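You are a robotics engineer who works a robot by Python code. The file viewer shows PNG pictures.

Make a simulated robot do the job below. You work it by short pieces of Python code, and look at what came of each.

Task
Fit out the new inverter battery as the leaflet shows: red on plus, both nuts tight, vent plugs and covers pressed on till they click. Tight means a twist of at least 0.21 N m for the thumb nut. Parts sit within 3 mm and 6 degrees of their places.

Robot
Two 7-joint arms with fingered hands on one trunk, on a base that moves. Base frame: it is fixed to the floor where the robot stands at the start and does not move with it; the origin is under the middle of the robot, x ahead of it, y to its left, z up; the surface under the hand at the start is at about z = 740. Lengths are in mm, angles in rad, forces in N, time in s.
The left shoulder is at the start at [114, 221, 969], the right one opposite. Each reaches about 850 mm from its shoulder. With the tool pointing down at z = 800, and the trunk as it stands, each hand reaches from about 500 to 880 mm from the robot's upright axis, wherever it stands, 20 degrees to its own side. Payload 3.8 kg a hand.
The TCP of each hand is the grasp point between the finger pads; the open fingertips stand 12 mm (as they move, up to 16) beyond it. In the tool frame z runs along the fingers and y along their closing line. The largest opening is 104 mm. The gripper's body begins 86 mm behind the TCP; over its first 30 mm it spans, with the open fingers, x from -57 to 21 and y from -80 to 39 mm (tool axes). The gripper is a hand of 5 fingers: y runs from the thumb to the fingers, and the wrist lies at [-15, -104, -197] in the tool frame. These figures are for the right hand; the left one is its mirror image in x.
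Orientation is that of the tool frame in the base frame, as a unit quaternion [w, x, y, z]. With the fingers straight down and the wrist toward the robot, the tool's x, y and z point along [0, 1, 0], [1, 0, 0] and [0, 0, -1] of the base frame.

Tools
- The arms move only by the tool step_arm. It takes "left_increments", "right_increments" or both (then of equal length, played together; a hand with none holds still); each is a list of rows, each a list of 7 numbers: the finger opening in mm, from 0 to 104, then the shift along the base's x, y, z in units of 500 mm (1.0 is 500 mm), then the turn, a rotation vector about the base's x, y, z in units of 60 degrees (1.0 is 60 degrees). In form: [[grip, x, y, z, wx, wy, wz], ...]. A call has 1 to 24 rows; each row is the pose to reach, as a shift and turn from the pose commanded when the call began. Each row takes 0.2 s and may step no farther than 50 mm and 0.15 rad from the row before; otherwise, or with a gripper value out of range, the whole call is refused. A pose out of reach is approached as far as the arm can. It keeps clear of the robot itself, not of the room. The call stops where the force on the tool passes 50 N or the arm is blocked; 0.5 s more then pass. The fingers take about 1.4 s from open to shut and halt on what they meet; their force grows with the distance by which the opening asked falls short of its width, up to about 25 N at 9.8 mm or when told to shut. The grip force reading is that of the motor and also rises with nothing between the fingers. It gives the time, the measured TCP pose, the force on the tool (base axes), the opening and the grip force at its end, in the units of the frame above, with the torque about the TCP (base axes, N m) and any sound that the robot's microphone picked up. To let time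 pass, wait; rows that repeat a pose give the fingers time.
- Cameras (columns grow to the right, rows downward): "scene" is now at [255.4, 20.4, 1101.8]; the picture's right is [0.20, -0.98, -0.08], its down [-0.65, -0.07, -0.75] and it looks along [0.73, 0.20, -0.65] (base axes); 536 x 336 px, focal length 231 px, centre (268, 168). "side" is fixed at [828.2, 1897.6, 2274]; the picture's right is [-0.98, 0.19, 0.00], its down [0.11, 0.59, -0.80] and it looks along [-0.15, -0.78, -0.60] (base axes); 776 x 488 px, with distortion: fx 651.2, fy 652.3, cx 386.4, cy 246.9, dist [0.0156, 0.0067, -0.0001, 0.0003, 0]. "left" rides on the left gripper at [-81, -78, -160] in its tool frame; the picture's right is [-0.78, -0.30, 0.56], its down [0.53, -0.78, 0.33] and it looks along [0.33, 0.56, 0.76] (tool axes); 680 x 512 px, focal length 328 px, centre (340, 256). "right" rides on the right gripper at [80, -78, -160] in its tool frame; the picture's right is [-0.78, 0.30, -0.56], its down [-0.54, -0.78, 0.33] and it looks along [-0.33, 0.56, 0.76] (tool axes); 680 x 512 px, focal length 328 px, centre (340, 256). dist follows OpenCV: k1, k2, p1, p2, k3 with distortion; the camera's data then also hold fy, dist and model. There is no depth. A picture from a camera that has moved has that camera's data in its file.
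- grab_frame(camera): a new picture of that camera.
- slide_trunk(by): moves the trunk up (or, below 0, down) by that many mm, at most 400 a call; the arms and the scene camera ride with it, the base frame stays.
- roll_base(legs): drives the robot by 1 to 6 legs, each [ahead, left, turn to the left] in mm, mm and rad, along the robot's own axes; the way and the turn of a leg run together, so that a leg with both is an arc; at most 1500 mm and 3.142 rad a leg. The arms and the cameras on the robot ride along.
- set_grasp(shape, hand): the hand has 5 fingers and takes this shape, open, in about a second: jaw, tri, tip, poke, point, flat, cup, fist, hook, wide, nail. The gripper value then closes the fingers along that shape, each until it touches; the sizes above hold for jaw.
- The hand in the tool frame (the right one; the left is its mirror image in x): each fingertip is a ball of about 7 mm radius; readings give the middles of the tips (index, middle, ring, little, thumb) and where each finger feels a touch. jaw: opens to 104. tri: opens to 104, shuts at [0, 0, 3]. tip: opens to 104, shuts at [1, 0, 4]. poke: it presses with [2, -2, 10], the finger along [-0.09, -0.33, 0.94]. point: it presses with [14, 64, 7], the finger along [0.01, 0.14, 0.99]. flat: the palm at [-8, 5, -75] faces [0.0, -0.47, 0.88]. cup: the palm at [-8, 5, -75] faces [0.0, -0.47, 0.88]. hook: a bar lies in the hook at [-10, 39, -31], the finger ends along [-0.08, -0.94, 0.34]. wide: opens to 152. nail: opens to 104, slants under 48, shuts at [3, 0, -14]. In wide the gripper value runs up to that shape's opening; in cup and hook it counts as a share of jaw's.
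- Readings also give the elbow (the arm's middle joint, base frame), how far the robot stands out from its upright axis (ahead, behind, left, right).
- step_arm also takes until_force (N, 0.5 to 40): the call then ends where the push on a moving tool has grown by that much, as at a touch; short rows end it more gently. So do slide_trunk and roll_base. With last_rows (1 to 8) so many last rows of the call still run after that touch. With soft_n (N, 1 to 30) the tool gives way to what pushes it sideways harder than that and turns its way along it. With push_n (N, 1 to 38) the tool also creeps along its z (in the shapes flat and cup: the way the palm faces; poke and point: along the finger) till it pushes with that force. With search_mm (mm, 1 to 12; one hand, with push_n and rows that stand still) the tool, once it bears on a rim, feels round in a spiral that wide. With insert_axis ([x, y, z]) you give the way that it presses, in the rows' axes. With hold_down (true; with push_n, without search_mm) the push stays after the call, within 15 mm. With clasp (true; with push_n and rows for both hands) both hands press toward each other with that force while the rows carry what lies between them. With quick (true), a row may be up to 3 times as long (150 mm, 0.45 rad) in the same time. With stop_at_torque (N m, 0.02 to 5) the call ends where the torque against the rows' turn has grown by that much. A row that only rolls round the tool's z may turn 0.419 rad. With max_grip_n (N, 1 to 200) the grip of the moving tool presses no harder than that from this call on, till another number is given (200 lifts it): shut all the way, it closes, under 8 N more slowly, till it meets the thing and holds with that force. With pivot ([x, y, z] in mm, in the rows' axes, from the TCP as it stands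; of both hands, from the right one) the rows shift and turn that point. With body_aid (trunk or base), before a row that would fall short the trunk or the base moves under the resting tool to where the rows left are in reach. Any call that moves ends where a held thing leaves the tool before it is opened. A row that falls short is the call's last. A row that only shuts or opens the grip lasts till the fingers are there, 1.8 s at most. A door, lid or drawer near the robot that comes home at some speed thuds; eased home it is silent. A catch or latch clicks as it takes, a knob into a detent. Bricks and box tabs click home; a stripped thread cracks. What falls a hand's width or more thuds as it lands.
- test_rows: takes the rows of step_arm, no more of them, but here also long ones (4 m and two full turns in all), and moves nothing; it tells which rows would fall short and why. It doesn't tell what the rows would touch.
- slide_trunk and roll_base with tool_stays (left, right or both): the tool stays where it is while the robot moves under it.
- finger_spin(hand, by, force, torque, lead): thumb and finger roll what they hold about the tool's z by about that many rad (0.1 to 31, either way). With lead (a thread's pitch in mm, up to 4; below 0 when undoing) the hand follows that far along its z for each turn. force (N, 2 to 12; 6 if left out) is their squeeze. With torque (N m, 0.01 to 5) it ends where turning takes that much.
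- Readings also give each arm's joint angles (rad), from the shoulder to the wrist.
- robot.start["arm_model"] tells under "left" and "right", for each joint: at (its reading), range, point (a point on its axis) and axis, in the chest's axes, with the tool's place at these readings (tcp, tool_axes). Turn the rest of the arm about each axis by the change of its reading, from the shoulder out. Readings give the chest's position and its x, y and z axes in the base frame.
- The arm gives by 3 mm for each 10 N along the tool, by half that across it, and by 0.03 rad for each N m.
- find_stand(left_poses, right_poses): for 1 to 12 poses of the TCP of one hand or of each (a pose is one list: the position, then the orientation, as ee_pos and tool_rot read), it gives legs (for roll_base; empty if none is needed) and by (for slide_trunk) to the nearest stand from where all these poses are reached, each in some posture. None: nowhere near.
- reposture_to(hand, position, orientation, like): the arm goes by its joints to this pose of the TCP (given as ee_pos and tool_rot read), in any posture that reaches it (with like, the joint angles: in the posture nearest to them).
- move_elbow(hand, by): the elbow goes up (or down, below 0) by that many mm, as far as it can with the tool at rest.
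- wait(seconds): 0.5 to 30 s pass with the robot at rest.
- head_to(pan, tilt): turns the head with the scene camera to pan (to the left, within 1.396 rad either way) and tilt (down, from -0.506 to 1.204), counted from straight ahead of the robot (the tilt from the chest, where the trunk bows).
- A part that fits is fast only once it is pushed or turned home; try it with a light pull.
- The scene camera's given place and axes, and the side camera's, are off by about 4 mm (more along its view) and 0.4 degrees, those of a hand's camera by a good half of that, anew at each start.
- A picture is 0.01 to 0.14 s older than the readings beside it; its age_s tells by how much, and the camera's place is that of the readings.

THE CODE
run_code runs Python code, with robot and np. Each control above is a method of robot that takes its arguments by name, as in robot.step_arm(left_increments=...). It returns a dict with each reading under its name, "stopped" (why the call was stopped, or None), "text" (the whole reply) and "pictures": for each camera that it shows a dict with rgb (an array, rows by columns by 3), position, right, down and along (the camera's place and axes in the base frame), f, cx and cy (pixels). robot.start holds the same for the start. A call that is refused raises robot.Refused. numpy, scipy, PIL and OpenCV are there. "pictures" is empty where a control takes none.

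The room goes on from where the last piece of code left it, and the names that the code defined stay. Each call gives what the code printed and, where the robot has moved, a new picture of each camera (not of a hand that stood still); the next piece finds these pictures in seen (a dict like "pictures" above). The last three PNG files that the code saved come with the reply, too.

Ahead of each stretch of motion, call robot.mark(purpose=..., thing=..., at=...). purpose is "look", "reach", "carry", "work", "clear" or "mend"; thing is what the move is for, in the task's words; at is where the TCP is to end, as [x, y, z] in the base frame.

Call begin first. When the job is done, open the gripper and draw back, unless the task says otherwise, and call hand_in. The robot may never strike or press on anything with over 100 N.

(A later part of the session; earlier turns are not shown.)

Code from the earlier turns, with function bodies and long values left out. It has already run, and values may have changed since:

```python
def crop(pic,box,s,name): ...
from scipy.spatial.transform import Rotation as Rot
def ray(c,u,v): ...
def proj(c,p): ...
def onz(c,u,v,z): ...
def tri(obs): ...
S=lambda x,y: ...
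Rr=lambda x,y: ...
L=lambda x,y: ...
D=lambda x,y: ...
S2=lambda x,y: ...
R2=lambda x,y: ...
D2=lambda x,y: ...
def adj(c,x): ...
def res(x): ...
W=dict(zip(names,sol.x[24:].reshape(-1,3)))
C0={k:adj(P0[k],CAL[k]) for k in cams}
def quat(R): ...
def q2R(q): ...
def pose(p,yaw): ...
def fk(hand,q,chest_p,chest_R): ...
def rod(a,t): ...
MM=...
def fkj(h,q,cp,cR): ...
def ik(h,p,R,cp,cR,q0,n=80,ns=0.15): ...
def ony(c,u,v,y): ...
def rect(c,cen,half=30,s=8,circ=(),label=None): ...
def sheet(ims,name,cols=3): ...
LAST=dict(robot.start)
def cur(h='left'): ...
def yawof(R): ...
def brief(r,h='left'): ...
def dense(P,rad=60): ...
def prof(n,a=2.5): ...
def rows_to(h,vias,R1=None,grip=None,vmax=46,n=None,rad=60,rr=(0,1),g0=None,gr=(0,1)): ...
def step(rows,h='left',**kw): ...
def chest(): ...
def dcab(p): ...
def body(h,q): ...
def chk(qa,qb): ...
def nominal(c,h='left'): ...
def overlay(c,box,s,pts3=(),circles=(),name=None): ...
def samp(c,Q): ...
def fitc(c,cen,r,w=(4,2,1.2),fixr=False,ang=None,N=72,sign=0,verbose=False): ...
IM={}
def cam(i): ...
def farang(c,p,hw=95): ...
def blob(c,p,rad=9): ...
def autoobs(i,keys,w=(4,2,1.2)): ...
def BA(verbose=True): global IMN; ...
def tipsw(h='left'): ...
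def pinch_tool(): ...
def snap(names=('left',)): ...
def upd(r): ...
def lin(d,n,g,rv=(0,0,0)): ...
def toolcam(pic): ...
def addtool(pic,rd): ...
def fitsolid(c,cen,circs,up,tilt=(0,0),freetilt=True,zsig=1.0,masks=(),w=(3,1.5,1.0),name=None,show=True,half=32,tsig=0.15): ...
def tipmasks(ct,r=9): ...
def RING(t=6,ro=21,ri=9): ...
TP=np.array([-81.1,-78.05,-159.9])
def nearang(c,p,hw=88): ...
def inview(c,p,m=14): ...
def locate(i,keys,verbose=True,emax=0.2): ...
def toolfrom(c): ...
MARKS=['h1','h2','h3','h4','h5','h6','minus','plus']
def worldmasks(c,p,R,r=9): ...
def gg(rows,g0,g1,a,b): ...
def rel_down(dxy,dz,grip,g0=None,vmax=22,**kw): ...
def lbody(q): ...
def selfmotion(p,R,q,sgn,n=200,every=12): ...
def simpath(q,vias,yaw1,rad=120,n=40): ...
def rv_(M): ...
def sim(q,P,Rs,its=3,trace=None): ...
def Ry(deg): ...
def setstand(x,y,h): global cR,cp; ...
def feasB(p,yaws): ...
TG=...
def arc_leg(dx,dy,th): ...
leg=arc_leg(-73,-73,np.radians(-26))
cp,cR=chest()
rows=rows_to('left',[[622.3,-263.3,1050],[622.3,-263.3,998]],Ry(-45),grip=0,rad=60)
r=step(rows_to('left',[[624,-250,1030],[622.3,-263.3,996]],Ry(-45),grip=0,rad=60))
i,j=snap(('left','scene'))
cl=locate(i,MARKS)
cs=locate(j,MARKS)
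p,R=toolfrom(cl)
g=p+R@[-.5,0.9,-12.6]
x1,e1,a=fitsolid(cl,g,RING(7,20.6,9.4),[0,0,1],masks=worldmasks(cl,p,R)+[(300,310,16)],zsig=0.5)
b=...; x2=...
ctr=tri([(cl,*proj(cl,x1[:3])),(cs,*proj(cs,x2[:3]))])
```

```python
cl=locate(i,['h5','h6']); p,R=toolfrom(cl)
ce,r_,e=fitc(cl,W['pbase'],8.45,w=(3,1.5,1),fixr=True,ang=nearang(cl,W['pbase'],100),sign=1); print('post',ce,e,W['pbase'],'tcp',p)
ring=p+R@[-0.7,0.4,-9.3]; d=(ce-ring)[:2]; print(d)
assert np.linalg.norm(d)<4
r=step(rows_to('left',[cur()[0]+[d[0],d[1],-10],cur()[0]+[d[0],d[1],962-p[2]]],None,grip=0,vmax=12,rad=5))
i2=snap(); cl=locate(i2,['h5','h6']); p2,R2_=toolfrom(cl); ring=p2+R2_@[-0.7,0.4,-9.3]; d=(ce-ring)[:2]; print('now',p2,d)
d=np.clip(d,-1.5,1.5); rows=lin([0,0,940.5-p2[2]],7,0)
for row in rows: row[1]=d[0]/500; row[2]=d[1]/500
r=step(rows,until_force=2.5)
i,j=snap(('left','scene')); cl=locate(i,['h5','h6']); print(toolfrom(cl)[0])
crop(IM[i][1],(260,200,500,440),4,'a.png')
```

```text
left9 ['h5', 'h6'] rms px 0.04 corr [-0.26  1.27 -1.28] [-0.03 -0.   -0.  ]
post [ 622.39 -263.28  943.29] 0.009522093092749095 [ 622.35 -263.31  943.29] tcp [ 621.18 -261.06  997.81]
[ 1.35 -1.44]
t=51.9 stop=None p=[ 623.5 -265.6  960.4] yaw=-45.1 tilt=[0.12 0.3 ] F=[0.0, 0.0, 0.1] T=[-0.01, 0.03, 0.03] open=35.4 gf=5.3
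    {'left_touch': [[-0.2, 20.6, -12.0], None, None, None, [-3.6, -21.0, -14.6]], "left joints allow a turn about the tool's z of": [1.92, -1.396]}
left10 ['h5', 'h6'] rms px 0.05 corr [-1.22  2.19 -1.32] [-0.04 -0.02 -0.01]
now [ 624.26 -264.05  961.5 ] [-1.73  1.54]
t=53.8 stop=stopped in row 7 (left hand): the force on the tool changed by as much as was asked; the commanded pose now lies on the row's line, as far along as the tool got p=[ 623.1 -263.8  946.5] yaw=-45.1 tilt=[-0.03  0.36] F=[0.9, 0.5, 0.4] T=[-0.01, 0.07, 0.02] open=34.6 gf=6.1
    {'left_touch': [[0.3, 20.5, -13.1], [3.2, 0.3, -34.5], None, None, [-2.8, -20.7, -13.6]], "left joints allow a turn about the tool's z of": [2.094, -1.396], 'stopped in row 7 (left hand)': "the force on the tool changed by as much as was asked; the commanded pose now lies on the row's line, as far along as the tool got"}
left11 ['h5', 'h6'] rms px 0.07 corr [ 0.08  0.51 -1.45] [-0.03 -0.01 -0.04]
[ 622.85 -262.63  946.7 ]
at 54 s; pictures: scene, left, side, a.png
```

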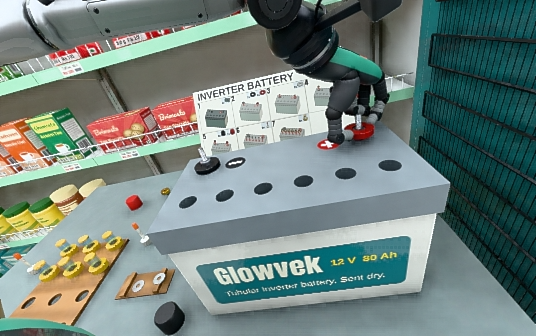

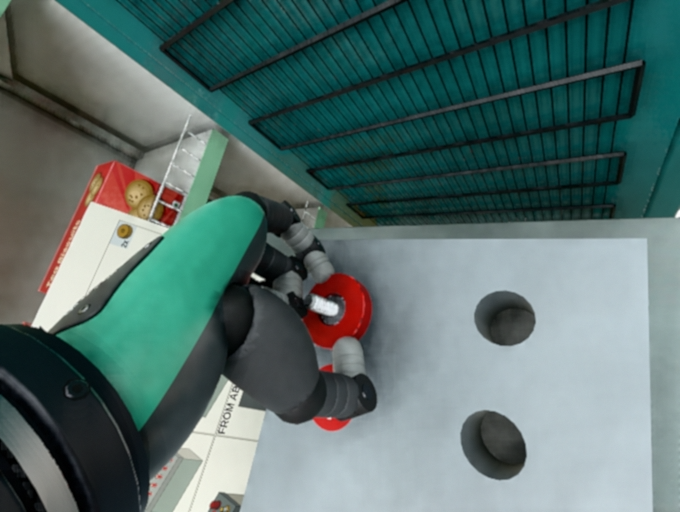

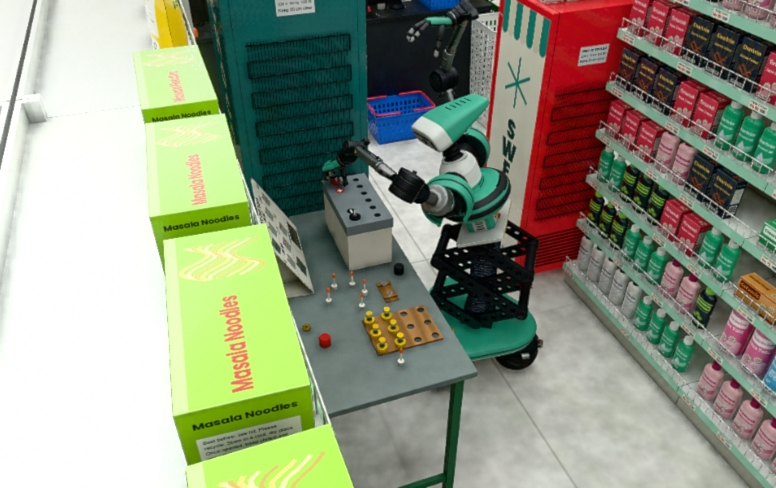

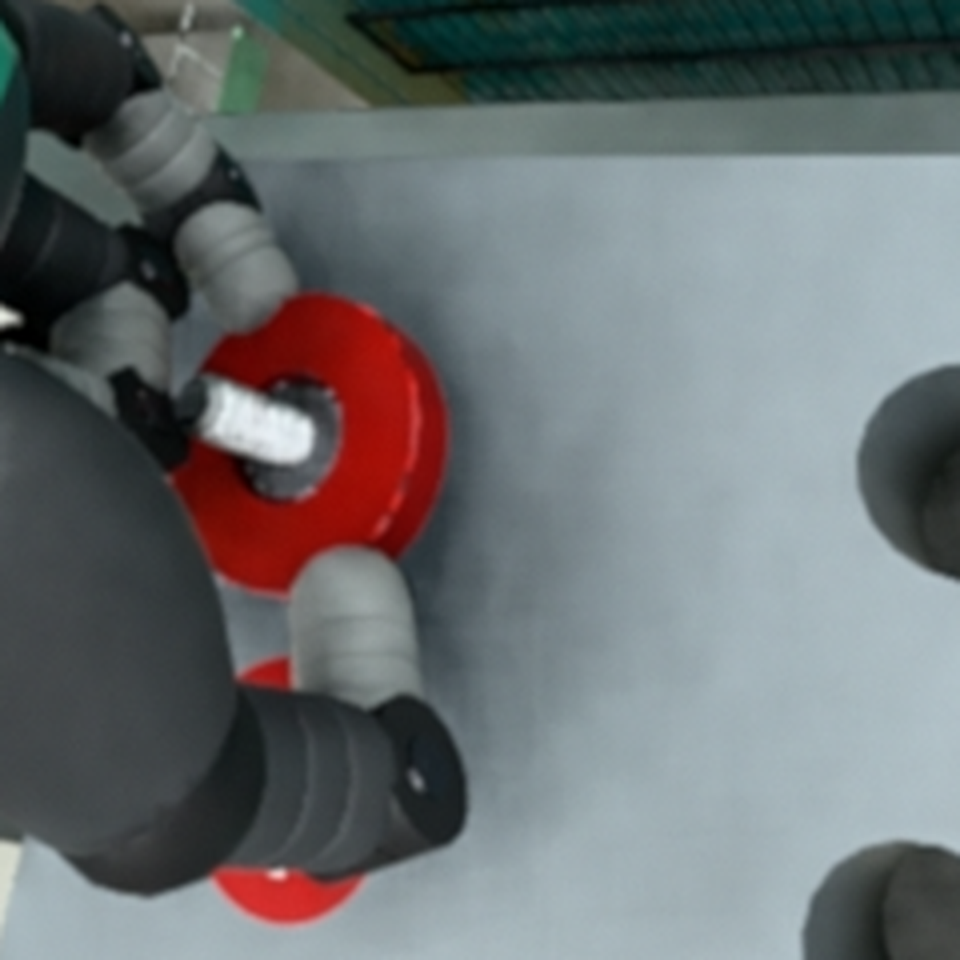

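```python
r=step(lin([0,0,-6.5],3,0),until_force=6)
robot.mark(purpose='clear',thing='red ring',at=[622,-263,1010])
r=step(lin([0,0,0],1,48))
cp,cR=chest(); ql=np.array(r['left_joint angles'])
p=cur()[0]
def simrows(rows,q=None,every=2,show=True):
    p,R=cur(); q=np.array(LAST['left_joint angles']) if q is None else q; t,Rt,_=lbody(q); tr=[]
    P=[t+np.array(r[1:4])*500 for r in rows]; Rs=[Rot.from_rotvec(np.array(r[4:])*np.radians(60)).as_matrix()@Rt for r in rows]
    q1,e,el=sim(q,P,Rs,its=4,trace=tr)
    if show:
        for k in list(range(0,len(rows),every))+[len(rows)-1]: print(k,P[k].round(),'cam',(P[k]+Rs[k]@TP).round(),tr[k][0],'elb',tr[k][1].round(),'wr',tr[k][2].round())
    return q1,e
rows=rows_to('left',[p+[0,0,85],[600,0,1030],[560,170,1000],[507,135,850],[507,127.8,785]],Ry(-35),grip=38,rad=70)
print(simrows(rows)); print(robot.test_rows(left_increments=rows)['text'][:400])
```

```text
t=55.0 stop=stopped in row 3 (left hand): the force on the tool changed by as much as was asked; the commanded pose now lies on the row's line, as far along as the tool got p=[ 623.7 -263.9  945.8] yaw=-45.1 tilt=[-0.03  0.36] F=[0.7, 0.6, 0.8] T=[-0.02, 0.01, -0.03] open=35.0 gf=5.7
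    {'left_touch': [[-0.1, 19.9, -11.2], [2.9, -1.0, -35.7], None, None, [-3.4, -21.3, -15.3]], "left joints allow a turn about the tool's z of": [2.094, -1.396], 'stopped in row 3 (left hand)': "the force on the tool changed by as much as was asked; the commanded pose now lies on the row's line, as far along as the tool got"}
t=56.6 stop=None p=[ 623.5 -264.   946.1] yaw=-45.1 tilt=[-0.03  0.36] F=[0.1, 0.0, 0.0] T=[-0.02, 0.01, 0.02] open=48.7 gf=0.0
    {'left_mean force': [0.66, 0.75, 0.55], 'left_touch': [None, [4.0, 0.1, -34.7], None, None, None], 'right_mean force': [-0.08, -0.02, 0.01], "left joints allow a turn about the tool's z of": [2.094, -1.396]}
0 [ 622. -264.  958.] cam [ 510. -266. 1119.] [-0.01  2.31  0.74  1.95  1.96 -0.95  0.56] elb [ 428.  122. 1155.] wr [ 559. -179. 1156.]
2 [ 619. -236. 1022.] cam [ 508. -241. 1183.] [ 0.08  2.27  0.8   1.86  2.06 -1.12  0.46] elb [ 413.  137. 1158.] wr [ 555. -153. 1220.]
4 [ 611. -150. 1031.] cam [ 500. -157. 1191.] [ 0.27  2.01  0.72  1.95  1.99 -1.3   0.38] elb [ 395.  198. 1106.] wr [ 546.  -68. 1228.]
6 [ 604.  -61. 1030.] cam [ 492.  -71. 1191.] [ 0.49  1.7   0.66  1.99  1.87 -1.58  0.29] elb [ 391.  234. 1026.] wr [ 536.   18. 1228.]
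8 [ 591.   26. 1024.] cam [ 480.   14. 1185.] [ 0.63  1.39  0.75  1.98  1.71 -1.93  0.17] elb [403. 232. 943.] wr [ 522.  104. 1222.]
10 [ 572.  111. 1010.] cam [ 461.   96. 1170.] [ 0.48  1.24  1.1   1.93  1.62 -1.99 -0.01] elb [395. 229. 901.] wr [ 499.  189. 1211.]
12 [541. 158. 952.] cam [ 430.  141. 1112.] [ 0.07  1.04  1.5   2.03  1.63 -1.99 -0.17] elb [340. 236. 849.] wr [ 466.  235. 1153.]
14 [514. 141. 870.] cam [ 404.  121. 1030.] [-0.11  0.72  1.52  2.28  1.59 -1.99 -0.25] elb [260. 217. 791.] wr [ 439.  214. 1067.]
16 [505. 130. 797.] cam [395. 108. 957.] [-0.15  0.46  1.41  2.39  1.43 -1.88 -0.39] elb [208. 177. 751.] wr [429. 202. 995.]
17 [505. 128. 785.] cam [395. 106. 945.] [-0.16  0.42  1.39  2.4   1.4  -1.85 -0.42] elb [200. 170. 747.] wr [428. 200. 982.]
(array([-0.16,  0.42,  1.39,  2.4 ,  1.4 , -1.85, -0.42]), np.float64(82.75284099496096))
every row is in reach
left fingertips at the last pose, as now bent (base frame): [[530.0, 110.0, 799.0], [508.0, 138.0, 829.0], [514.0, 153.0, 842.0], [520.0, 163.0, 849.0], [479.0, 147.0, 800.0]]
at 57 s; pictures: scene, left, side
```

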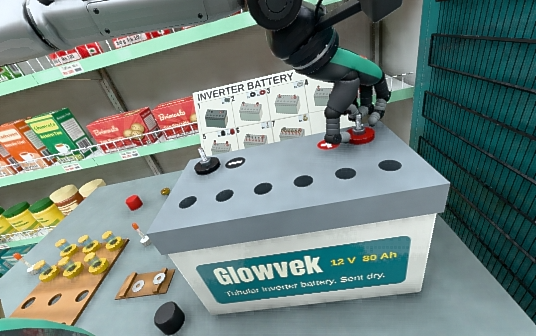

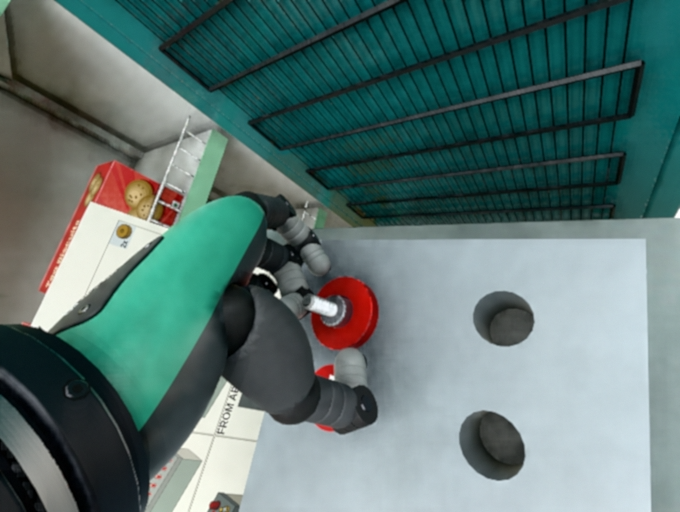

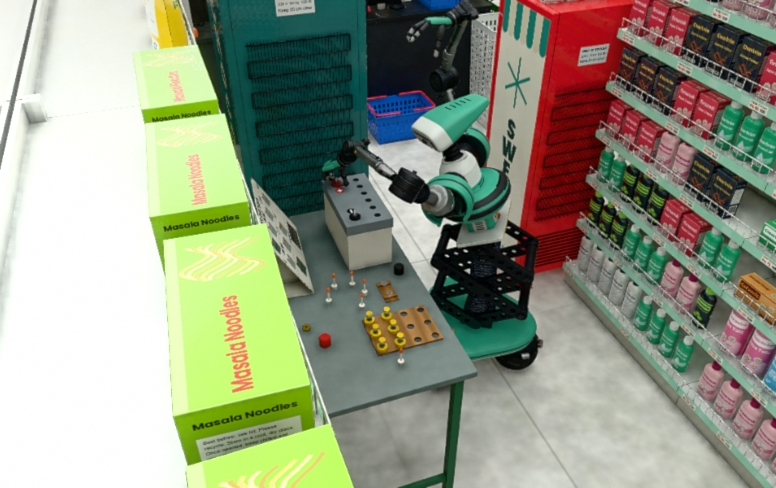

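```python
for vias,yw in (([[650,-20,1020],[620,130,900],[507,127.8,830],[507,127.8,785]],-35),([[680,-20,1020],[650,140,880],[520,130,830],[507,127.8,785]],-40),([[640,-10,1015],[590,120,900],[507,127.8,785]],-45)):
    rows=rows_to('left',[p+[0,0,75]]+vias,Ry(yw),grip=38,rad=70)
    print(vias,yw); print(simrows(rows,every=3))
```

```text
[[650, -20, 1020], [620, 130, 900], [507, 127.8, 830], [507, 127.8, 785]] -35
0 [ 622. -264.  958.] cam [ 510. -266. 1119.] [-0.01  2.31  0.74  1.95  1.95 -0.95  0.56] elb [ 428.  122. 1155.] wr [ 559. -179. 1156.]
3 [ 630. -189. 1021.] cam [ 518. -195. 1181.] [ 0.15  2.13  0.74  1.89  2.02 -1.18  0.4 ] elb [ 407.  169. 1132.] wr [ 565. -106. 1218.]
6 [ 643.  -60. 1018.] cam [ 531.  -70. 1178.] [ 0.4   1.75  0.64  1.9   1.86 -1.48  0.21] elb [ 394.  229. 1037.] wr [ 575.   20. 1216.]
9 [634.  53. 962.] cam [ 522.   39. 1122.] [ 0.52  1.2   0.79  1.96  1.5  -1.92 -0.  ] elb [402. 220. 886.] wr [ 562.  131. 1159.]
12 [581. 128. 878.] cam [ 470.  110. 1038.] [ 0.2   0.84  1.21  2.13  1.39 -1.99 -0.25] elb [337. 203. 794.] wr [ 507.  203. 1076.]
15 [505. 128. 797.] cam [395. 107. 957.] [-0.05  0.44  1.39  2.4   1.38 -1.96 -0.41] elb [227. 162. 737.] wr [429. 200. 994.]
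16 [505. 128. 785.] cam [395. 106. 945.] [-0.06  0.4   1.37  2.4   1.35 -1.94 -0.44] elb [219. 155. 732.] wr [428. 200. 982.]
(array([-0.06,  0.4 ,  1.37,  2.4 ,  1.35, -1.94, -0.44]), np.float64(21.119097360430597))
[[680, -20, 1020], [650, 140, 880], [520, 130, 830], [507, 127.8, 785]] -40
0 [ 622. -264.  959.] cam [ 510. -266. 1119.] [-0.01  2.3   0.75  1.95  1.96 -0.95  0.56] elb [ 428.  123. 1155.] wr [ 560. -179. 1156.]
3 [ 640. -184. 1021.] cam [ 528. -189. 1181.] [ 0.13  2.13  0.74  1.85  2.02 -1.18  0.34] elb [ 410.  169. 1129.] wr [ 576. -101. 1218.]
6 [ 669.  -52. 1017.] cam [ 557.  -59. 1177.] [ 0.32  1.78  0.65  1.79  1.89 -1.44  0.09] elb [ 398.  224. 1046.] wr [ 604.   30. 1214.]
9 [663.  61. 949.] cam [ 551.   53. 1109.] [ 0.46  1.24  0.76  1.85  1.52 -1.82 -0.13] elb [399. 226. 896.] wr [ 596.  142. 1147.]
12 [604. 135. 864.] cam [ 492.  125. 1024.] [ 0.25  0.84  1.13  2.03  1.35 -1.99 -0.38] elb [346. 198. 793.] wr [ 535.  215. 1062.]
15 [509. 129. 797.] cam [397. 117. 957.] [-0.02  0.47  1.37  2.36  1.41 -1.99 -0.47] elb [236. 165. 738.] wr [438. 207. 994.]
16 [505. 128. 785.] cam [393. 116. 945.] [-0.04  0.42  1.36  2.37  1.39 -1.97 -0.5 ] elb [226. 157. 733.] wr [435. 207. 982.]
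(array([-0.04,  0.42,  1.36,  2.37,  1.39, -1.97, -0.5 ]), np.float64(17.958826163027588))
[[640, -10, 1015], [590, 120, 900], [507, 127.8, 785]] -45
0 [ 622. -264.  958.] cam [ 510. -266. 1119.] [-0.01  2.3   0.75  1.95  1.96 -0.95  0.55] elb [ 428.  123. 1155.] wr [ 560. -179. 1156.]
3 [ 627. -185. 1019.] cam [ 515. -187. 1180.] [ 0.15  2.11  0.75  1.9   2.02 -1.19  0.36] elb [ 407.  174. 1126.] wr [ 565. -100. 1217.]
6 [ 634.  -52. 1014.] cam [ 522.  -55. 1175.] [ 0.41  1.68  0.66  1.91  1.86 -1.53  0.14] elb [ 396.  233. 1020.] wr [ 572.   32. 1212.]
9 [611.  60. 953.] cam [ 499.   58. 1114.] [ 0.49  1.13  0.87  2.    1.55 -1.99 -0.09] elb [397. 216. 868.] wr [ 549.  144. 1151.]
12 [556. 123. 855.] cam [ 443.  120. 1015.] [ 0.09  0.76  1.28  2.18  1.49 -1.99 -0.37] elb [307. 201. 781.] wr [ 493.  207. 1053.]
15 [505. 128. 785.] cam [393. 126. 945.] [-0.04  0.44  1.36  2.34  1.43 -1.98 -0.56] elb [229. 162. 736.] wr [442. 212. 982.]
15 [505. 128. 785.] cam [393. 126. 945.] [-0.04  0.44  1.36  2.34  1.43 -1.98 -0.56] elb [229. 162. 736.] wr [442. 212. 982.]
(array([-0.04,  0.44,  1.36,  2.34,  1.43, -1.98, -0.56]), np.float64(23.4970432693651))
at 57 s; pictures: none, as the robot has not moved
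```

```python
def sim(q,P,Rs,its=4,trace=None):
    q=q.copy(); lo,hi=MM['left']['rg'].T; lo=lo+.015;hi=hi-.015; emax=0
    for p,R in zip(P,Rs):
        for it in range(its):
            t,Rt,Ps,J=fkj('left',q,cp,cR); e=np.r_[p-t,300*rv_(R@Rt.T)]
            if np.linalg.norm(e)<0.3: break
            dq=J.T@np.linalg.solve(J@J.T+50*np.eye(6),e); sat=(q+dq<lo)|(q+dq>hi)
            if sat.any():
                d0=np.where(sat,np.clip(q+dq,lo,hi)-q,0); J2=J*(~sat); dq=d0+J2.T@np.linalg.solve(J2@J2.T+50*np.eye(6),e-J@d0)
            m=np.abs(dq).max(); q=np.clip(q+dq*min(1,0.4/(m+1e-9)),lo,hi)
        t,Rt,Ps,J=fkj('left',q,cp,cR); emax=max(emax,np.linalg.norm(p-t))
        if trace is not None: trace.append((q.copy(),Ps[3],Ps[5]))
    return q,emax,Ps[3]
bx=np.array([0.9876,0.157,0]);by=np.array([-0.157,0.9876,0]);bc0=np.array([448.6,0.3,0])
def dbox(p,lo,hi):
    l=np.array([(p-bc0)@bx,(p-bc0)@by,p[2]]); return np.linalg.norm(np.maximum(np.maximum(lo-l,l-hi),0))
TAB=(np.array([-72,-450,690]),np.array([520,610,745]));BAT=(np.array([0,-336,740]),np.array([176,0,944]));PARTS=(np.array([60,60,740]),np.array([330,520,806]))
def clear(tr,P,Rs):
    ce=min(min(dbox(a*t[1]+(1-a)*t[2],*B) for B in (TAB,BAT,PARTS) for a in (1,.7)) for t in tr)
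    cc=min(dbox(p+R@TP,*BAT) for p,R in zip(P,Rs))
    return ce,cc
def evalpath(q,vias,yaw1,rad=70,n=24,rr=(0,1)):
    t,R,_=lbody(q); D=dense([t]+list(vias),rad); s=np.r_[0,np.cumsum(np.linalg.norm(np.diff(D,axis=0),axis=1))]; f=np.linspace(0,1,n)
    P=np.stack([np.interp(f*s[-1],s,D[:,i]) for i in range(3)],1); y0=yawof(R); Rs=[Ry(y0+(yaw1-y0)*np.clip((a-rr[0])/(rr[1]-rr[0]),0,1)) for a in f]; tr=[]
    q1,e,el=sim(q,P,Rs,trace=tr); ce,cc=clear(tr,P,Rs); jump=max(np.abs(tr[k+1][0]-tr[k][0]).max() for k in range(n-1))
    return q1,f'err {e:.1f} elbowclr {ce:.0f} camclr {cc:.0f} jump {jump:.2f} q {q1} elb {el.round()} len {s[-1]:.0f}'
def washer_sim(q):
  for yw in (-20,-35,-50):
    q1,t1=evalpath(q,[lbody(q)[0]+[0,0,75],[590,0,1020],[540,160,960],[507,127.8,820],[507,127.8,745]],yw); print(yw,'to w2 ',t1)
    q2,t2=evalpath(q1,[[507,128,820],[560,140,1000],[600,0,1030],[622,-263,1030],[622,-263,955]],-45); print('    to +  ',t2)
    q3,t3=evalpath(q2,[[622,-263,1025],[590,0,1025],[520,190,960],[495,174,820],[495,174,738]],yw); print('    to w1 ',t3)
    q4,t4=evalpath(q3,[[495,174,820],[560,160,1010],[584,-26,1020],[584,-26,955]],-35); print('    to -  ',t4)
washer_sim(ql)
for st_ in ((-30,-140,-26),(-70,-110,-30)):
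    print('stand',st_); setstand(*st_); qq,e,_=sim(ql,[p]*6,[Ry(-45)]*6,its=8); print(qq,np.linalg.norm(lbody(qq)[0]-p)); washer_sim(qq)
cp,cR=chest()
```

```text
-20 to w2  err 0.0 elbowclr 103 camclr 89 jump 0.31 q [-0.27  0.27  1.3   2.49  1.2  -1.65 -0.28] elb [152. 147. 745.] len 694
    to +   err 0.0 elbowclr 99 camclr 89 jump 0.12 q [-0.49  2.12  1.31  1.96  1.67 -1.23  0.64] elb [ 477.  132. 1078.] len 706
    to w1  err 0.0 elbowclr 124 camclr 136 jump 0.11 q [-0.3   0.24  1.41  2.38  1.27 -1.64 -0.43] elb [141. 147. 750.] len 730
    to -   err 0.0 elbowclr 120 camclr 136 jump 0.08 q [-0.42  1.36  1.53  2.25  1.69 -1.62  0.35] elb [358. 255. 946.] len 491
-35 to w2  err 0.0 elbowclr 102 camclr 118 jump 0.27 q [-0.26  0.33  1.31  2.39  1.35 -1.71 -0.51] elb [166. 160. 749.] len 694
    to +   err 0.0 elbowclr 99 camclr 118 jump 0.11 q [-0.47  2.13  1.3   1.96  1.67 -1.22  0.64] elb [ 476.  132. 1080.] len 706
    to w1  err 0.0 elbowclr 128 camclr 165 jump 0.11 q [-0.32  0.32  1.4   2.28  1.42 -1.7  -0.64] elb [152. 165. 759.] len 730
    to -   err 0.0 elbowclr 123 camclr 164 jump 0.08 q [-0.45  1.36  1.56  2.25  1.69 -1.61  0.35] elb [357. 256. 947.] len 491
-50 to w2  err 0.0 elbowclr 107 camclr 145 jump 0.29 q [-0.28  0.42  1.3   2.3   1.5  -1.75 -0.71] elb [179. 179. 761.] len 694
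    to +   err 0.0 elbowclr 105 camclr 145 jump 0.10 q [-0.48  2.12  1.31  1.96  1.67 -1.23  0.64] elb [ 477.  132. 1079.] len 706
    to w1  err 0.0 elbowclr 125 camclr 171 jump 0.15 q [-0.36  0.41  1.39  2.18  1.56 -1.74 -0.85] elb [161. 187. 776.] len 730
    to -   err 0.0 elbowclr 125 camclr 171 jump 0.07 q [-0.51  1.36  1.61  2.25  1.7  -1.6   0.35] elb [355. 257. 950.] len 491
stand (-30, -140, -26)
[-0.24  2.43  0.79  1.64  2.01 -0.88  0.38] 0.00024262400553348633
-20 to w2  err 0.0 elbowclr 98 camclr 89 jump 0.15 q [-0.01  0.45  1.04  2.34  0.98 -1.7  -0.19] elb [162. 179. 731.] len 695
    to +   err 0.0 elbowclr 96 camclr 89 jump 0.11 q [-0.26  2.41  0.84  1.63  1.99 -0.93  0.38] elb [ 386.  102. 1145.] len 706
    to w1  err 0.0 elbowclr 118 camclr 136 jump 0.22 q [-0.08  0.43  1.17  2.26  1.07 -1.68 -0.31] elb [142. 185. 736.] len 730
    to -   err 0.0 elbowclr 115 camclr 136 jump 0.07 q [ 0.01  1.57  0.93  2.    1.63 -1.47  0.3 ] elb [320. 260. 985.] len 491
-35 to w2  err 0.0 elbowclr 99 camclr 118 jump 0.16 q [ 0.02  0.49  1.06  2.24  1.14 -1.75 -0.43] elb [175. 184. 735.] len 695
    to +   err 0.0 elbowclr 96 camclr 118 jump 0.11 q [-0.24  2.42  0.81  1.63  2.01 -0.91  0.37] elb [ 383.  100. 1149.] len 706
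    to w1  err 0.0 elbowclr 119 camclr 165 jump 0.22 q [-0.07  0.49  1.18  2.16  1.22 -1.72 -0.54] elb [155. 196. 744.] len 730
    to -   err 0.0 elbowclr 117 camclr 164 jump 0.07 q [-0.01  1.57  0.95  2.    1.63 -1.47  0.3 ] elb [320. 260. 985.] len 491
-50 to w2  err 0.0 elbowclr 96 camclr 145 jump 0.12 q [ 0.03  0.56  1.05  2.14  1.29 -1.8  -0.64] elb [188. 197. 745.] len 695
    to +   err 0.0 elbowclr 96 camclr 145 jump 0.11 q [-0.23  2.43  0.8   1.63  2.02 -0.9   0.37] elb [ 382.   99. 1151.] len 706
    to w1  err 0.0 elbowclr 112 camclr 171 jump 0.20 q [-0.09  0.58  1.16  2.05  1.38 -1.77 -0.75] elb [166. 213. 759.] len 730
    to -   err 0.0 elbowclr 112 camclr 171 jump 0.07 q [-0.06  1.57  1.01  2.    1.63 -1.47  0.3 ] elb [320. 260. 985.] len 491
stand (-70, -110, -30)
[-0.31  2.45  0.78  1.48  2.04 -0.9   0.31] 0.00376842930146427
-20 to w2  err 0.0 elbowclr 100 camclr 89 jump 0.16 q [ 0.05  0.48  1.    2.28  0.9  -1.7  -0.15] elb [163. 192. 730.] len 695
    to +   err 0.0 elbowclr 98 camclr 89 jump 0.12 q [-0.29  2.45  0.78  1.47  2.05 -0.92  0.3 ] elb [ 367.   89. 1144.] len 706
    to w1  err 0.0 elbowclr 118 camclr 136 jump 0.22 q [-0.02  0.46  1.14  2.22  0.99 -1.68 -0.27] elb [142. 200. 734.] len 730
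    to -   err 0.0 elbowclr 115 camclr 136 jump 0.08 q [ 0.08  1.62  0.81  1.9   1.61 -1.42  0.29] elb [311. 261. 998.] len 491
-35 to w2  err 0.0 elbowclr 100 camclr 118 jump 0.13 q [ 0.09  0.51  1.02  2.18  1.07 -1.75 -0.4 ] elb [175. 195. 734.] len 695
    to +   err 0.0 elbowclr 97 camclr 118 jump 0.12 q [-0.27  2.47  0.74  1.47  2.08 -0.9   0.28] elb [ 364.   87. 1148.] len 706
    to w1  err 0.0 elbowclr 117 camclr 165 jump 0.23 q [-0.01  0.51  1.15  2.11  1.15 -1.72 -0.51] elb [155. 208. 741.] len 730
    to -   err 0.0 elbowclr 117 camclr 164 jump 0.07 q [ 0.06  1.62  0.83  1.9   1.61 -1.42  0.29] elb [311. 261. 997.] len 491
-50 to w2  err 0.0 elbowclr 94 camclr 145 jump 0.11 q [ 0.1   0.58  1.02  2.07  1.22 -1.79 -0.62] elb [189. 205. 744.] len 695
    to +   err 0.0 elbowclr 94 camclr 145 jump 0.12 q [-0.26  2.48  0.72  1.47  2.11 -0.89  0.28] elb [ 362.   85. 1151.] len 706
    to w1  err 0.0 elbowclr 110 camclr 171 jump 0.22 q [-0.02  0.59  1.14  2.    1.31 -1.77 -0.72] elb [166. 223. 756.] len 730
    to -   err 0.0 elbowclr 110 camclr 171 jump 0.07 q [ 0.01  1.62  0.88  1.9   1.6  -1.43  0.29] elb [311. 261. 997.] len 491
at 57 s; pictures: none, as the robot has not moved
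```

```python
robot.mark(purpose='reach',thing='washer',at=[507,128,745])
p=cur()[0]
rows=rows_to('left',[p+[0,0,75],[590,0,1020],[540,160,960],[507,127.8,830],[507,127.8,778]],Ry(-55),grip=48,rad=70,rr=(0.1,0.9)); rows=gg(rows,48,34,4,5)
print(simrows(rows,show=False),robot.test_rows(left_increments=rows)['text'][:200])
r=step(rows); print(r['left_joint angles'],r['left_elbow'],r['left_fingertips'])
i=snap(); c=cam(i)
for k in ('w1','w2'): print(k,fitc(c,W[k],12),W[k])
print(toolfrom(c)[0])
overlay(c,(270,210,490,450),4.5,[list(t)+[7] for t in tipsw()[[0,4]]],[(W['w2'],12),(W['w1'],12)],'a.png')
```

```text
(array([-0.3 ,  0.52,  1.37,  2.27,  1.62, -1.8 , -0.7 ]), np.float64(0.22580532080250384)) every row is in reach
left fingertips at the last pose, as now bent (base frame): [[523.0, 103.0, 792.0], [511.0, 136.0, 822.0], [522.0, 149.0, 835.0], [531.0, 156.0, 842.0], [487.0, 155.0, 793.0]]
t=60.6 stop=None p=[504.6 129.2 777.8] yaw=-54.8 tilt=[-0.04 -0.25] F=[0.6, 0.5, -0.1] T=[0.0, -0.01, 0.0] open=34.7 gf=0.1
    {"left joints allow a turn about the tool's z of": [1.745, -0.524]}
[-0.513, 0.546, 1.421, 2.274, 1.721, -1.634, -0.723] [165.2, 220.1, 819.2] [[-2.3, 24.5, -13.8], [8.8, -4.5, -47.5], [24.9, -7.4, -54.6], [37.0, -7.8, -61.6], [-1.3, -25.0, -15.2]]
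w1 (array([495.49, 173.04, 744.27]), 11.71489961353714, 0.14454409514880504) [495.62 174.72 744.27]
w2 (array([506.97, 126.67, 752.22]), 12.24061542703098, 0.096609518569135) [507.33 128.14 752.22]
[504.02 128.1  778.91]
at 61 s; pictures: scene, left, side, a.png
```

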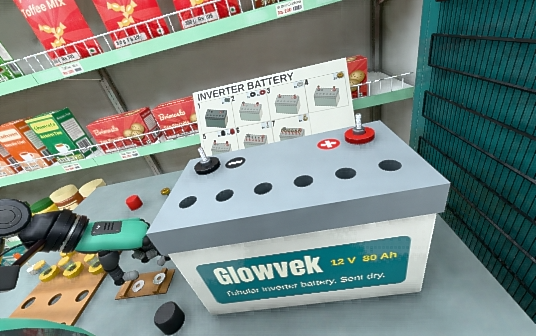

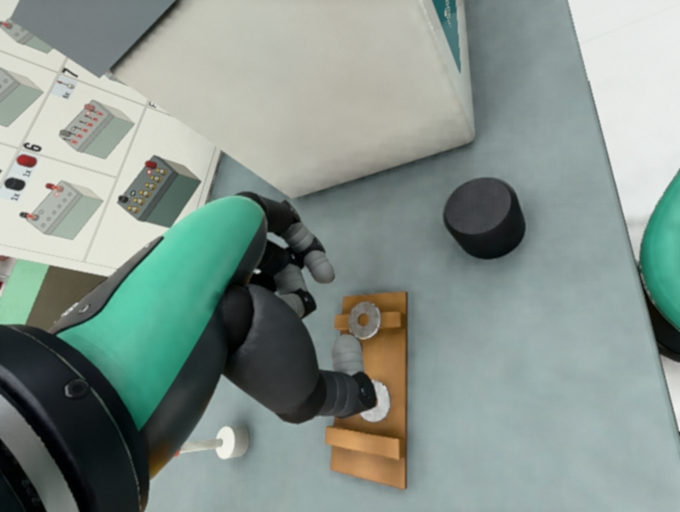

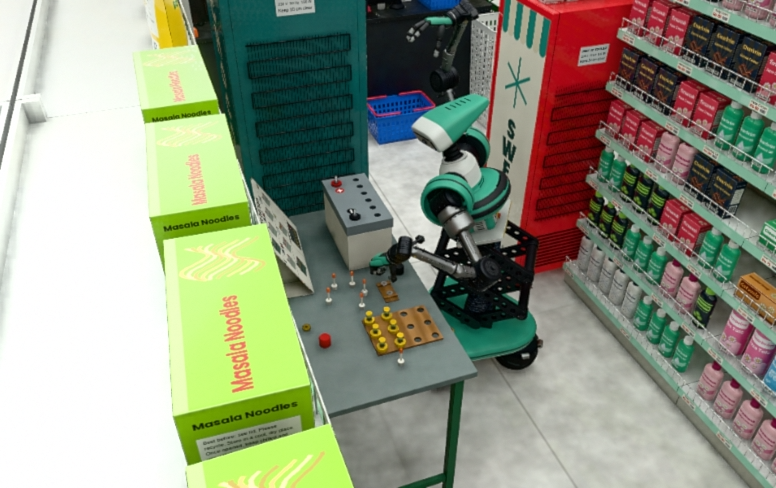

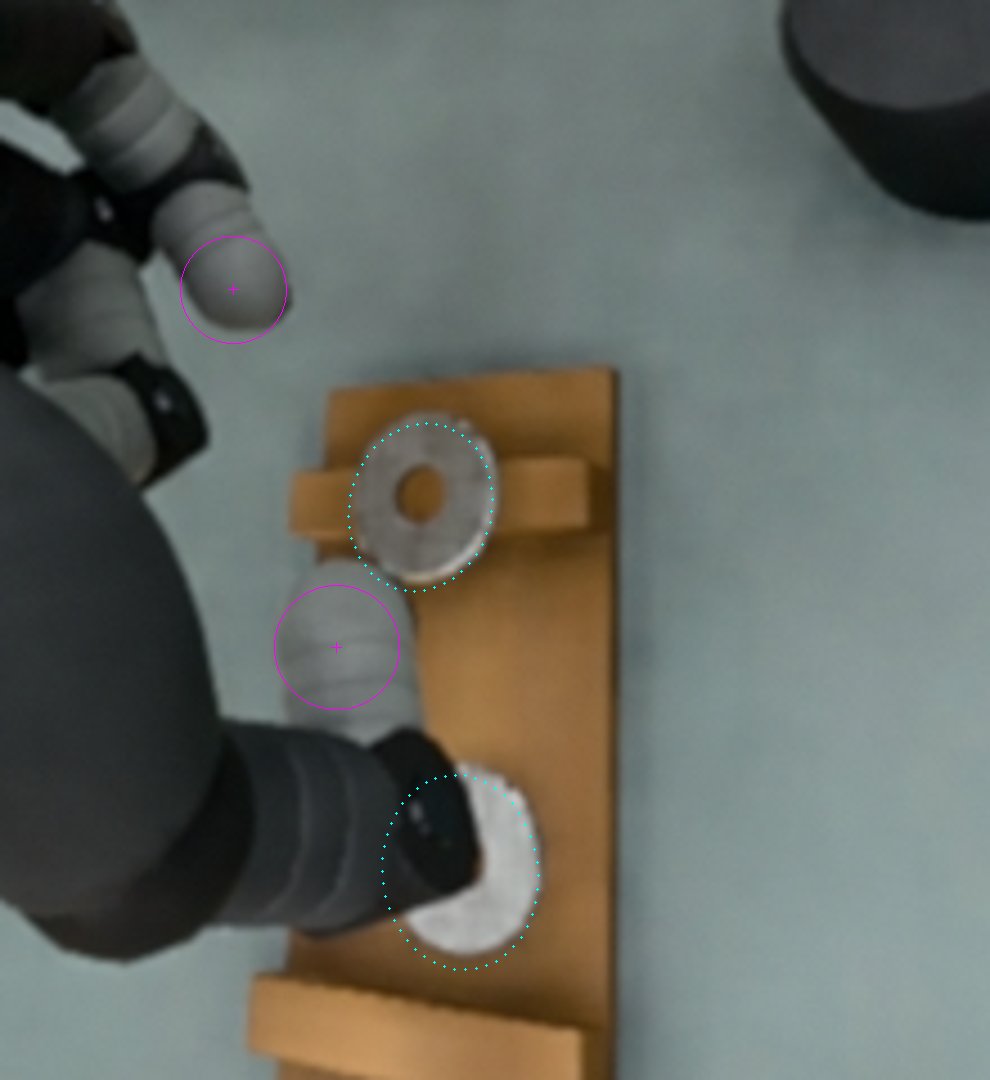

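```python
p,R=toolfrom(c); wz=752.2; wpos=fitc(c,W['w2'],12)[0]; zt=(p[2]+cur()[0][2])/2
d=wpos-R@[-2.3,-0.5,0]-p; print(d)
r=rel_down(d[:2],745.3-zt,34,vmax=12)
i=snap(); c=cam(i); p,R=toolfrom(c); ct=toolcam(IM[i][1])
def WASH(t=2,ro=12,ri=4.2): return [(0,ro,'far',85,0),(-t,ro,'near',85,0),(0,ri,'near',60,0),(-t,ri,'far',60,0)]
x,e,a=fitsolid(ct,[-2.3,-.5,-8],WASH(),[0,0,-1],masks=tipmasks(ct,7.5),zsig=0.7,freetilt=False,half=22); print(x,e,p); 
cs=cam(snap(('scene',))); b=overlay(cs,(110,245,180,315),7)
sheet([a,b],'a.png')
```

```text
[  5.12  -0.51 -26.68]
t=61.8 stop=None p=[511.2 129.  745.1] yaw=-54.8 tilt=[-0.04 -0.25] F=[0.8, -0.4, 0.7] T=[0.01, 0.0, 0.01] open=34.7 gf=0.1
    {"left joints allow a turn about the tool's z of": [1.92, -0.698]}
[-2.96 -1.11 -6.93  0.   -0.  ] 0.4835370636156142 [510.8  127.16 744.66]
at 62 s; pictures: scene, left, side, a.png
```

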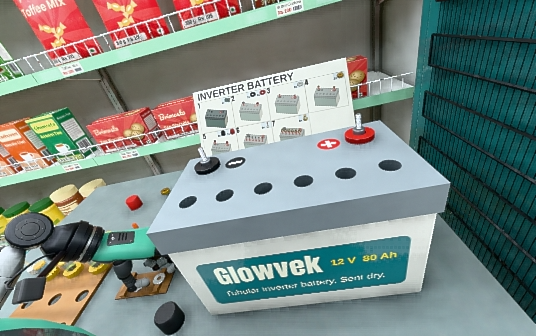

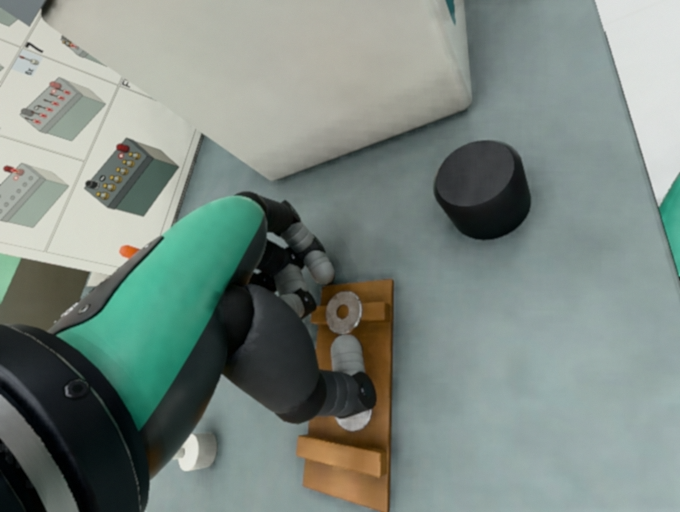

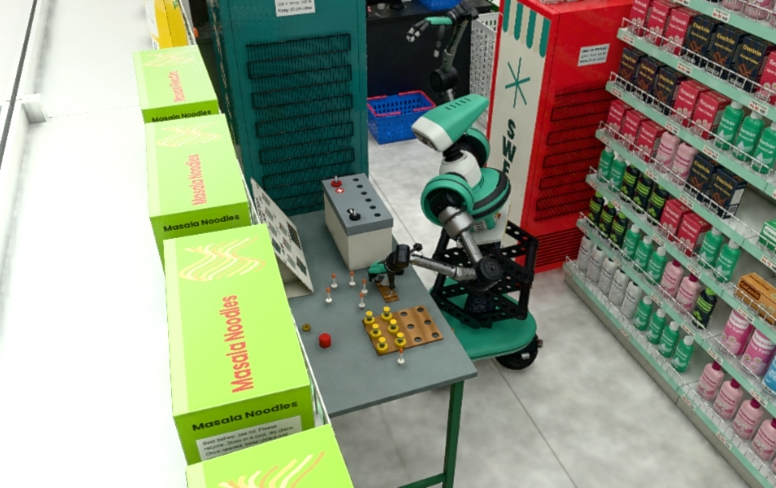

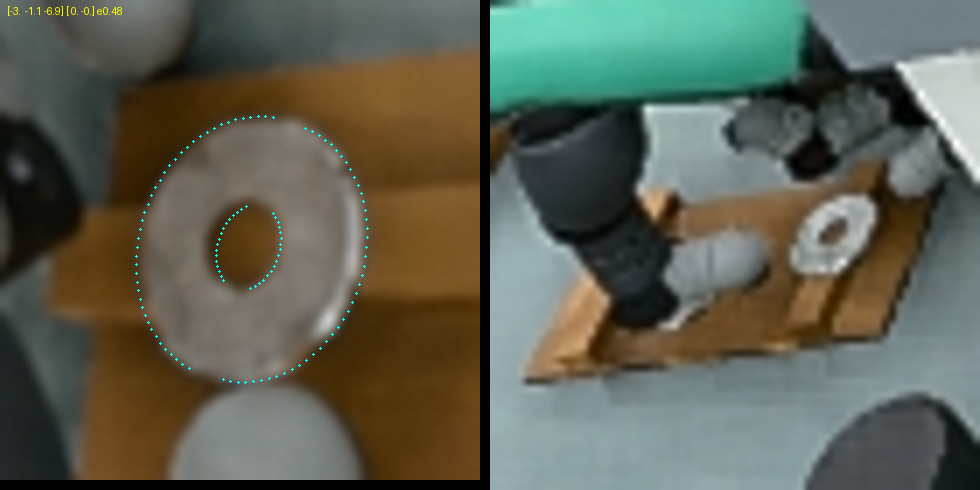

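```python
r=step(lin([0,0,0],1,0),max_grip_n=5); print(r['left_fingertips'])
i0=snap()
robot.mark(purpose='carry',thing='washer',at=[622,-263,955])
r=step(lin([0,0,24],3,0)); print(r['left_fingertips'])
i,j=snap(('left','scene')); ct=toolcam(IM[i][1])
x,e,a=fitsolid(ct,[-2.8,-.8,-8],WASH(1.6),[0,0,-1],masks=tipmasks(ct,7.5),zsig=0.7,half=22); print(x,e)
sheet([overlay(IM[i0][1],(300,265,385,365),5),a,overlay(IM[j][1],(110,235,180,305),7)],'a.png')
```

```text
t=63.6 stop=None p=[511.1 129.  745.4] yaw=-54.8 tilt=[ 0.21 -0.29] F=[-0.4, -0.1, 0.9] T=[-0.01, 0.01, -0.01] open=16.1 gf=5.5
    {'left_mean force': [-0.08, -0.07, 0.05], 'left_touch': [[-0.2, 9.8, -8.0], None, None, None, [0.8, -11.7, -6.7]], 'right_mean force': [0.07, 0.01, -0.03], "left joints allow a turn about the tool's z of": [1.92, -0.698]}
[[-2.9, 15.0, -12.2], [8.7, -4.2, -53.0], [24.9, -7.0, -59.8], [36.2, -7.7, -66.4], [-2.7, -17.7, -14.8]]
t=64.6 stop=None p=[512.3 128.3 769.8] yaw=-54.8 tilt=[ 0.21 -0.29] F=[-0.4, 0.4, -0.5] T=[0.01, 0.02, 0.02] open=16.0 gf=4.5
    {'left_touch': [[0.3, 9.6, -8.1], None, None, None, [-0.3, -11.9, -6.3]], "left joints allow a turn about the tool's z of": [1.745, -0.524]}
[[-2.9, 15.0, -12.2], [9.0, -2.4, -57.2], [24.8, -5.4, -64.2], [35.6, -6.5, -69.1], [-2.7, -17.7, -14.8]]
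[-3.41 -1.14 -7.82  0.04 -0.15] 0.33474955973337844
at 65 s; pictures: scene, left, side, a.png
```

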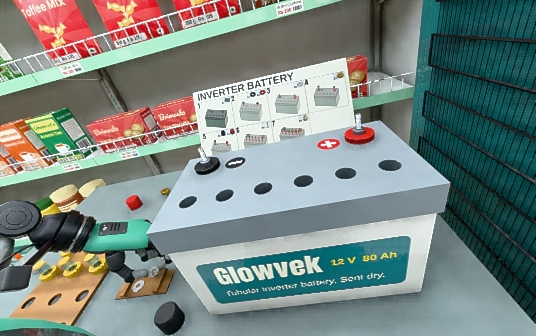

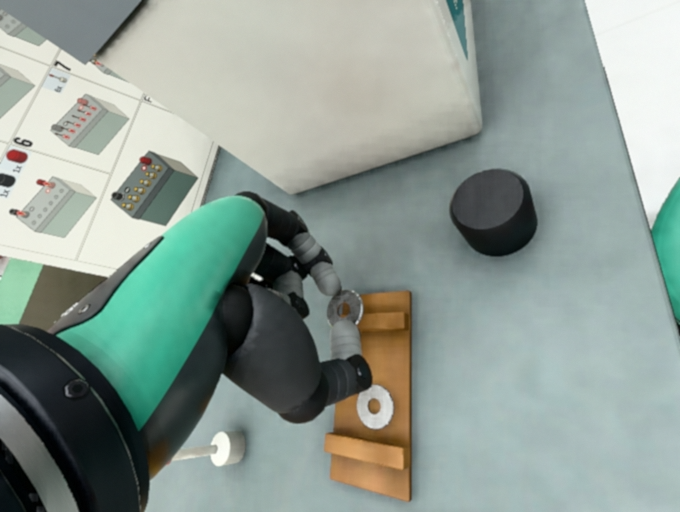

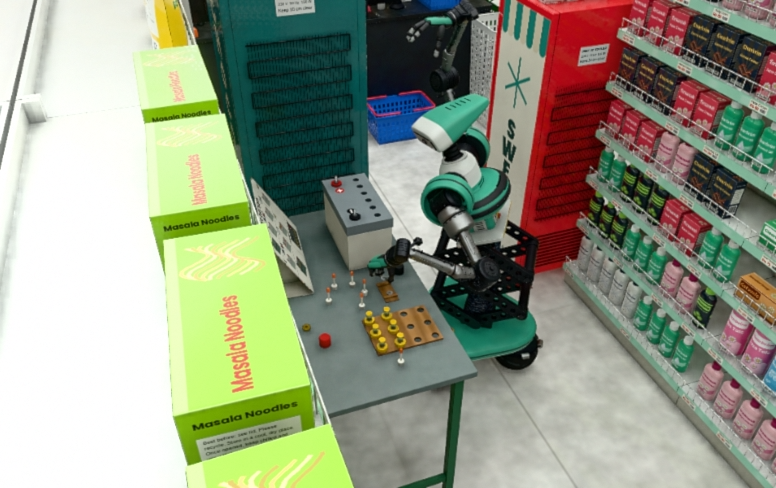

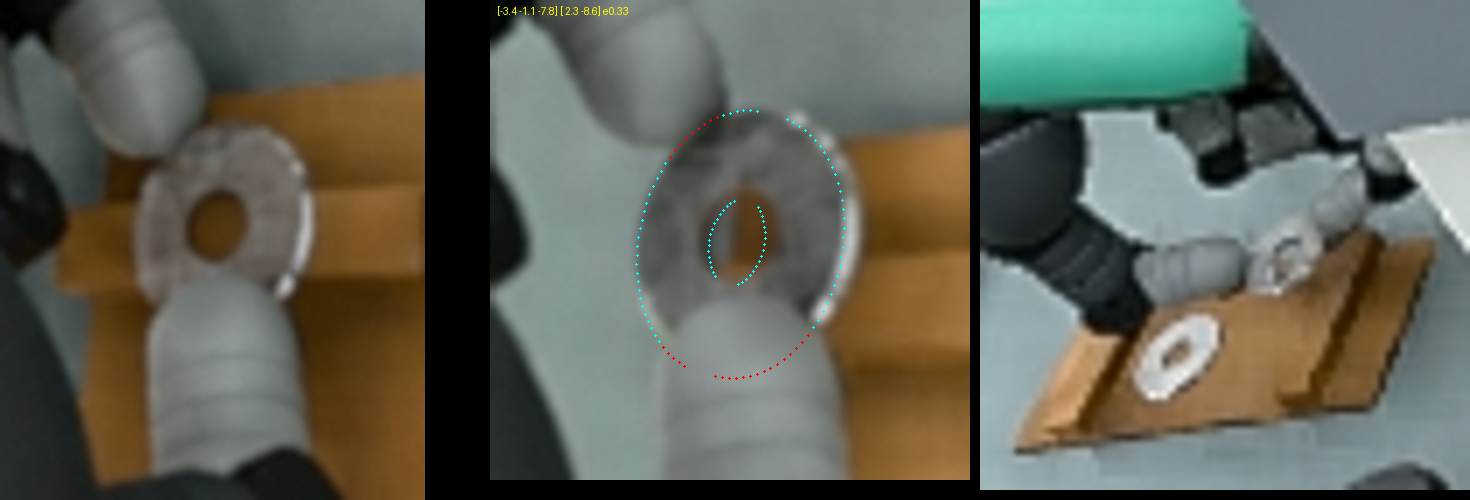

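```python
ims=[]
for q in (i0,i):
    ct=toolcam(IM[q][1])
    x,e,a=fitsolid(ct,[-4.3,-.8,-8],WASH(1.6,11.9,4.2),[0,0,-1],masks=tipmasks(ct,8.5),zsig=0.3,half=20,w=(1.5,1,0.8),tsig=0.1); print(x,np.degrees(x[3:]),e); ims.append(a)
    ims.append(overlay(ct,(315,280,375,340),8))
sheet(ims,'a.png',2)
```

```text
[-4.38 -0.93 -8.01  0.01 -0.05] [ 0.32 -3.14] 0.1710570137413104
[-4.62 -0.92 -7.97  0.01 -0.05] [ 0.84 -2.98] 0.13792303027616484
at 65 s; pictures: a.png
```

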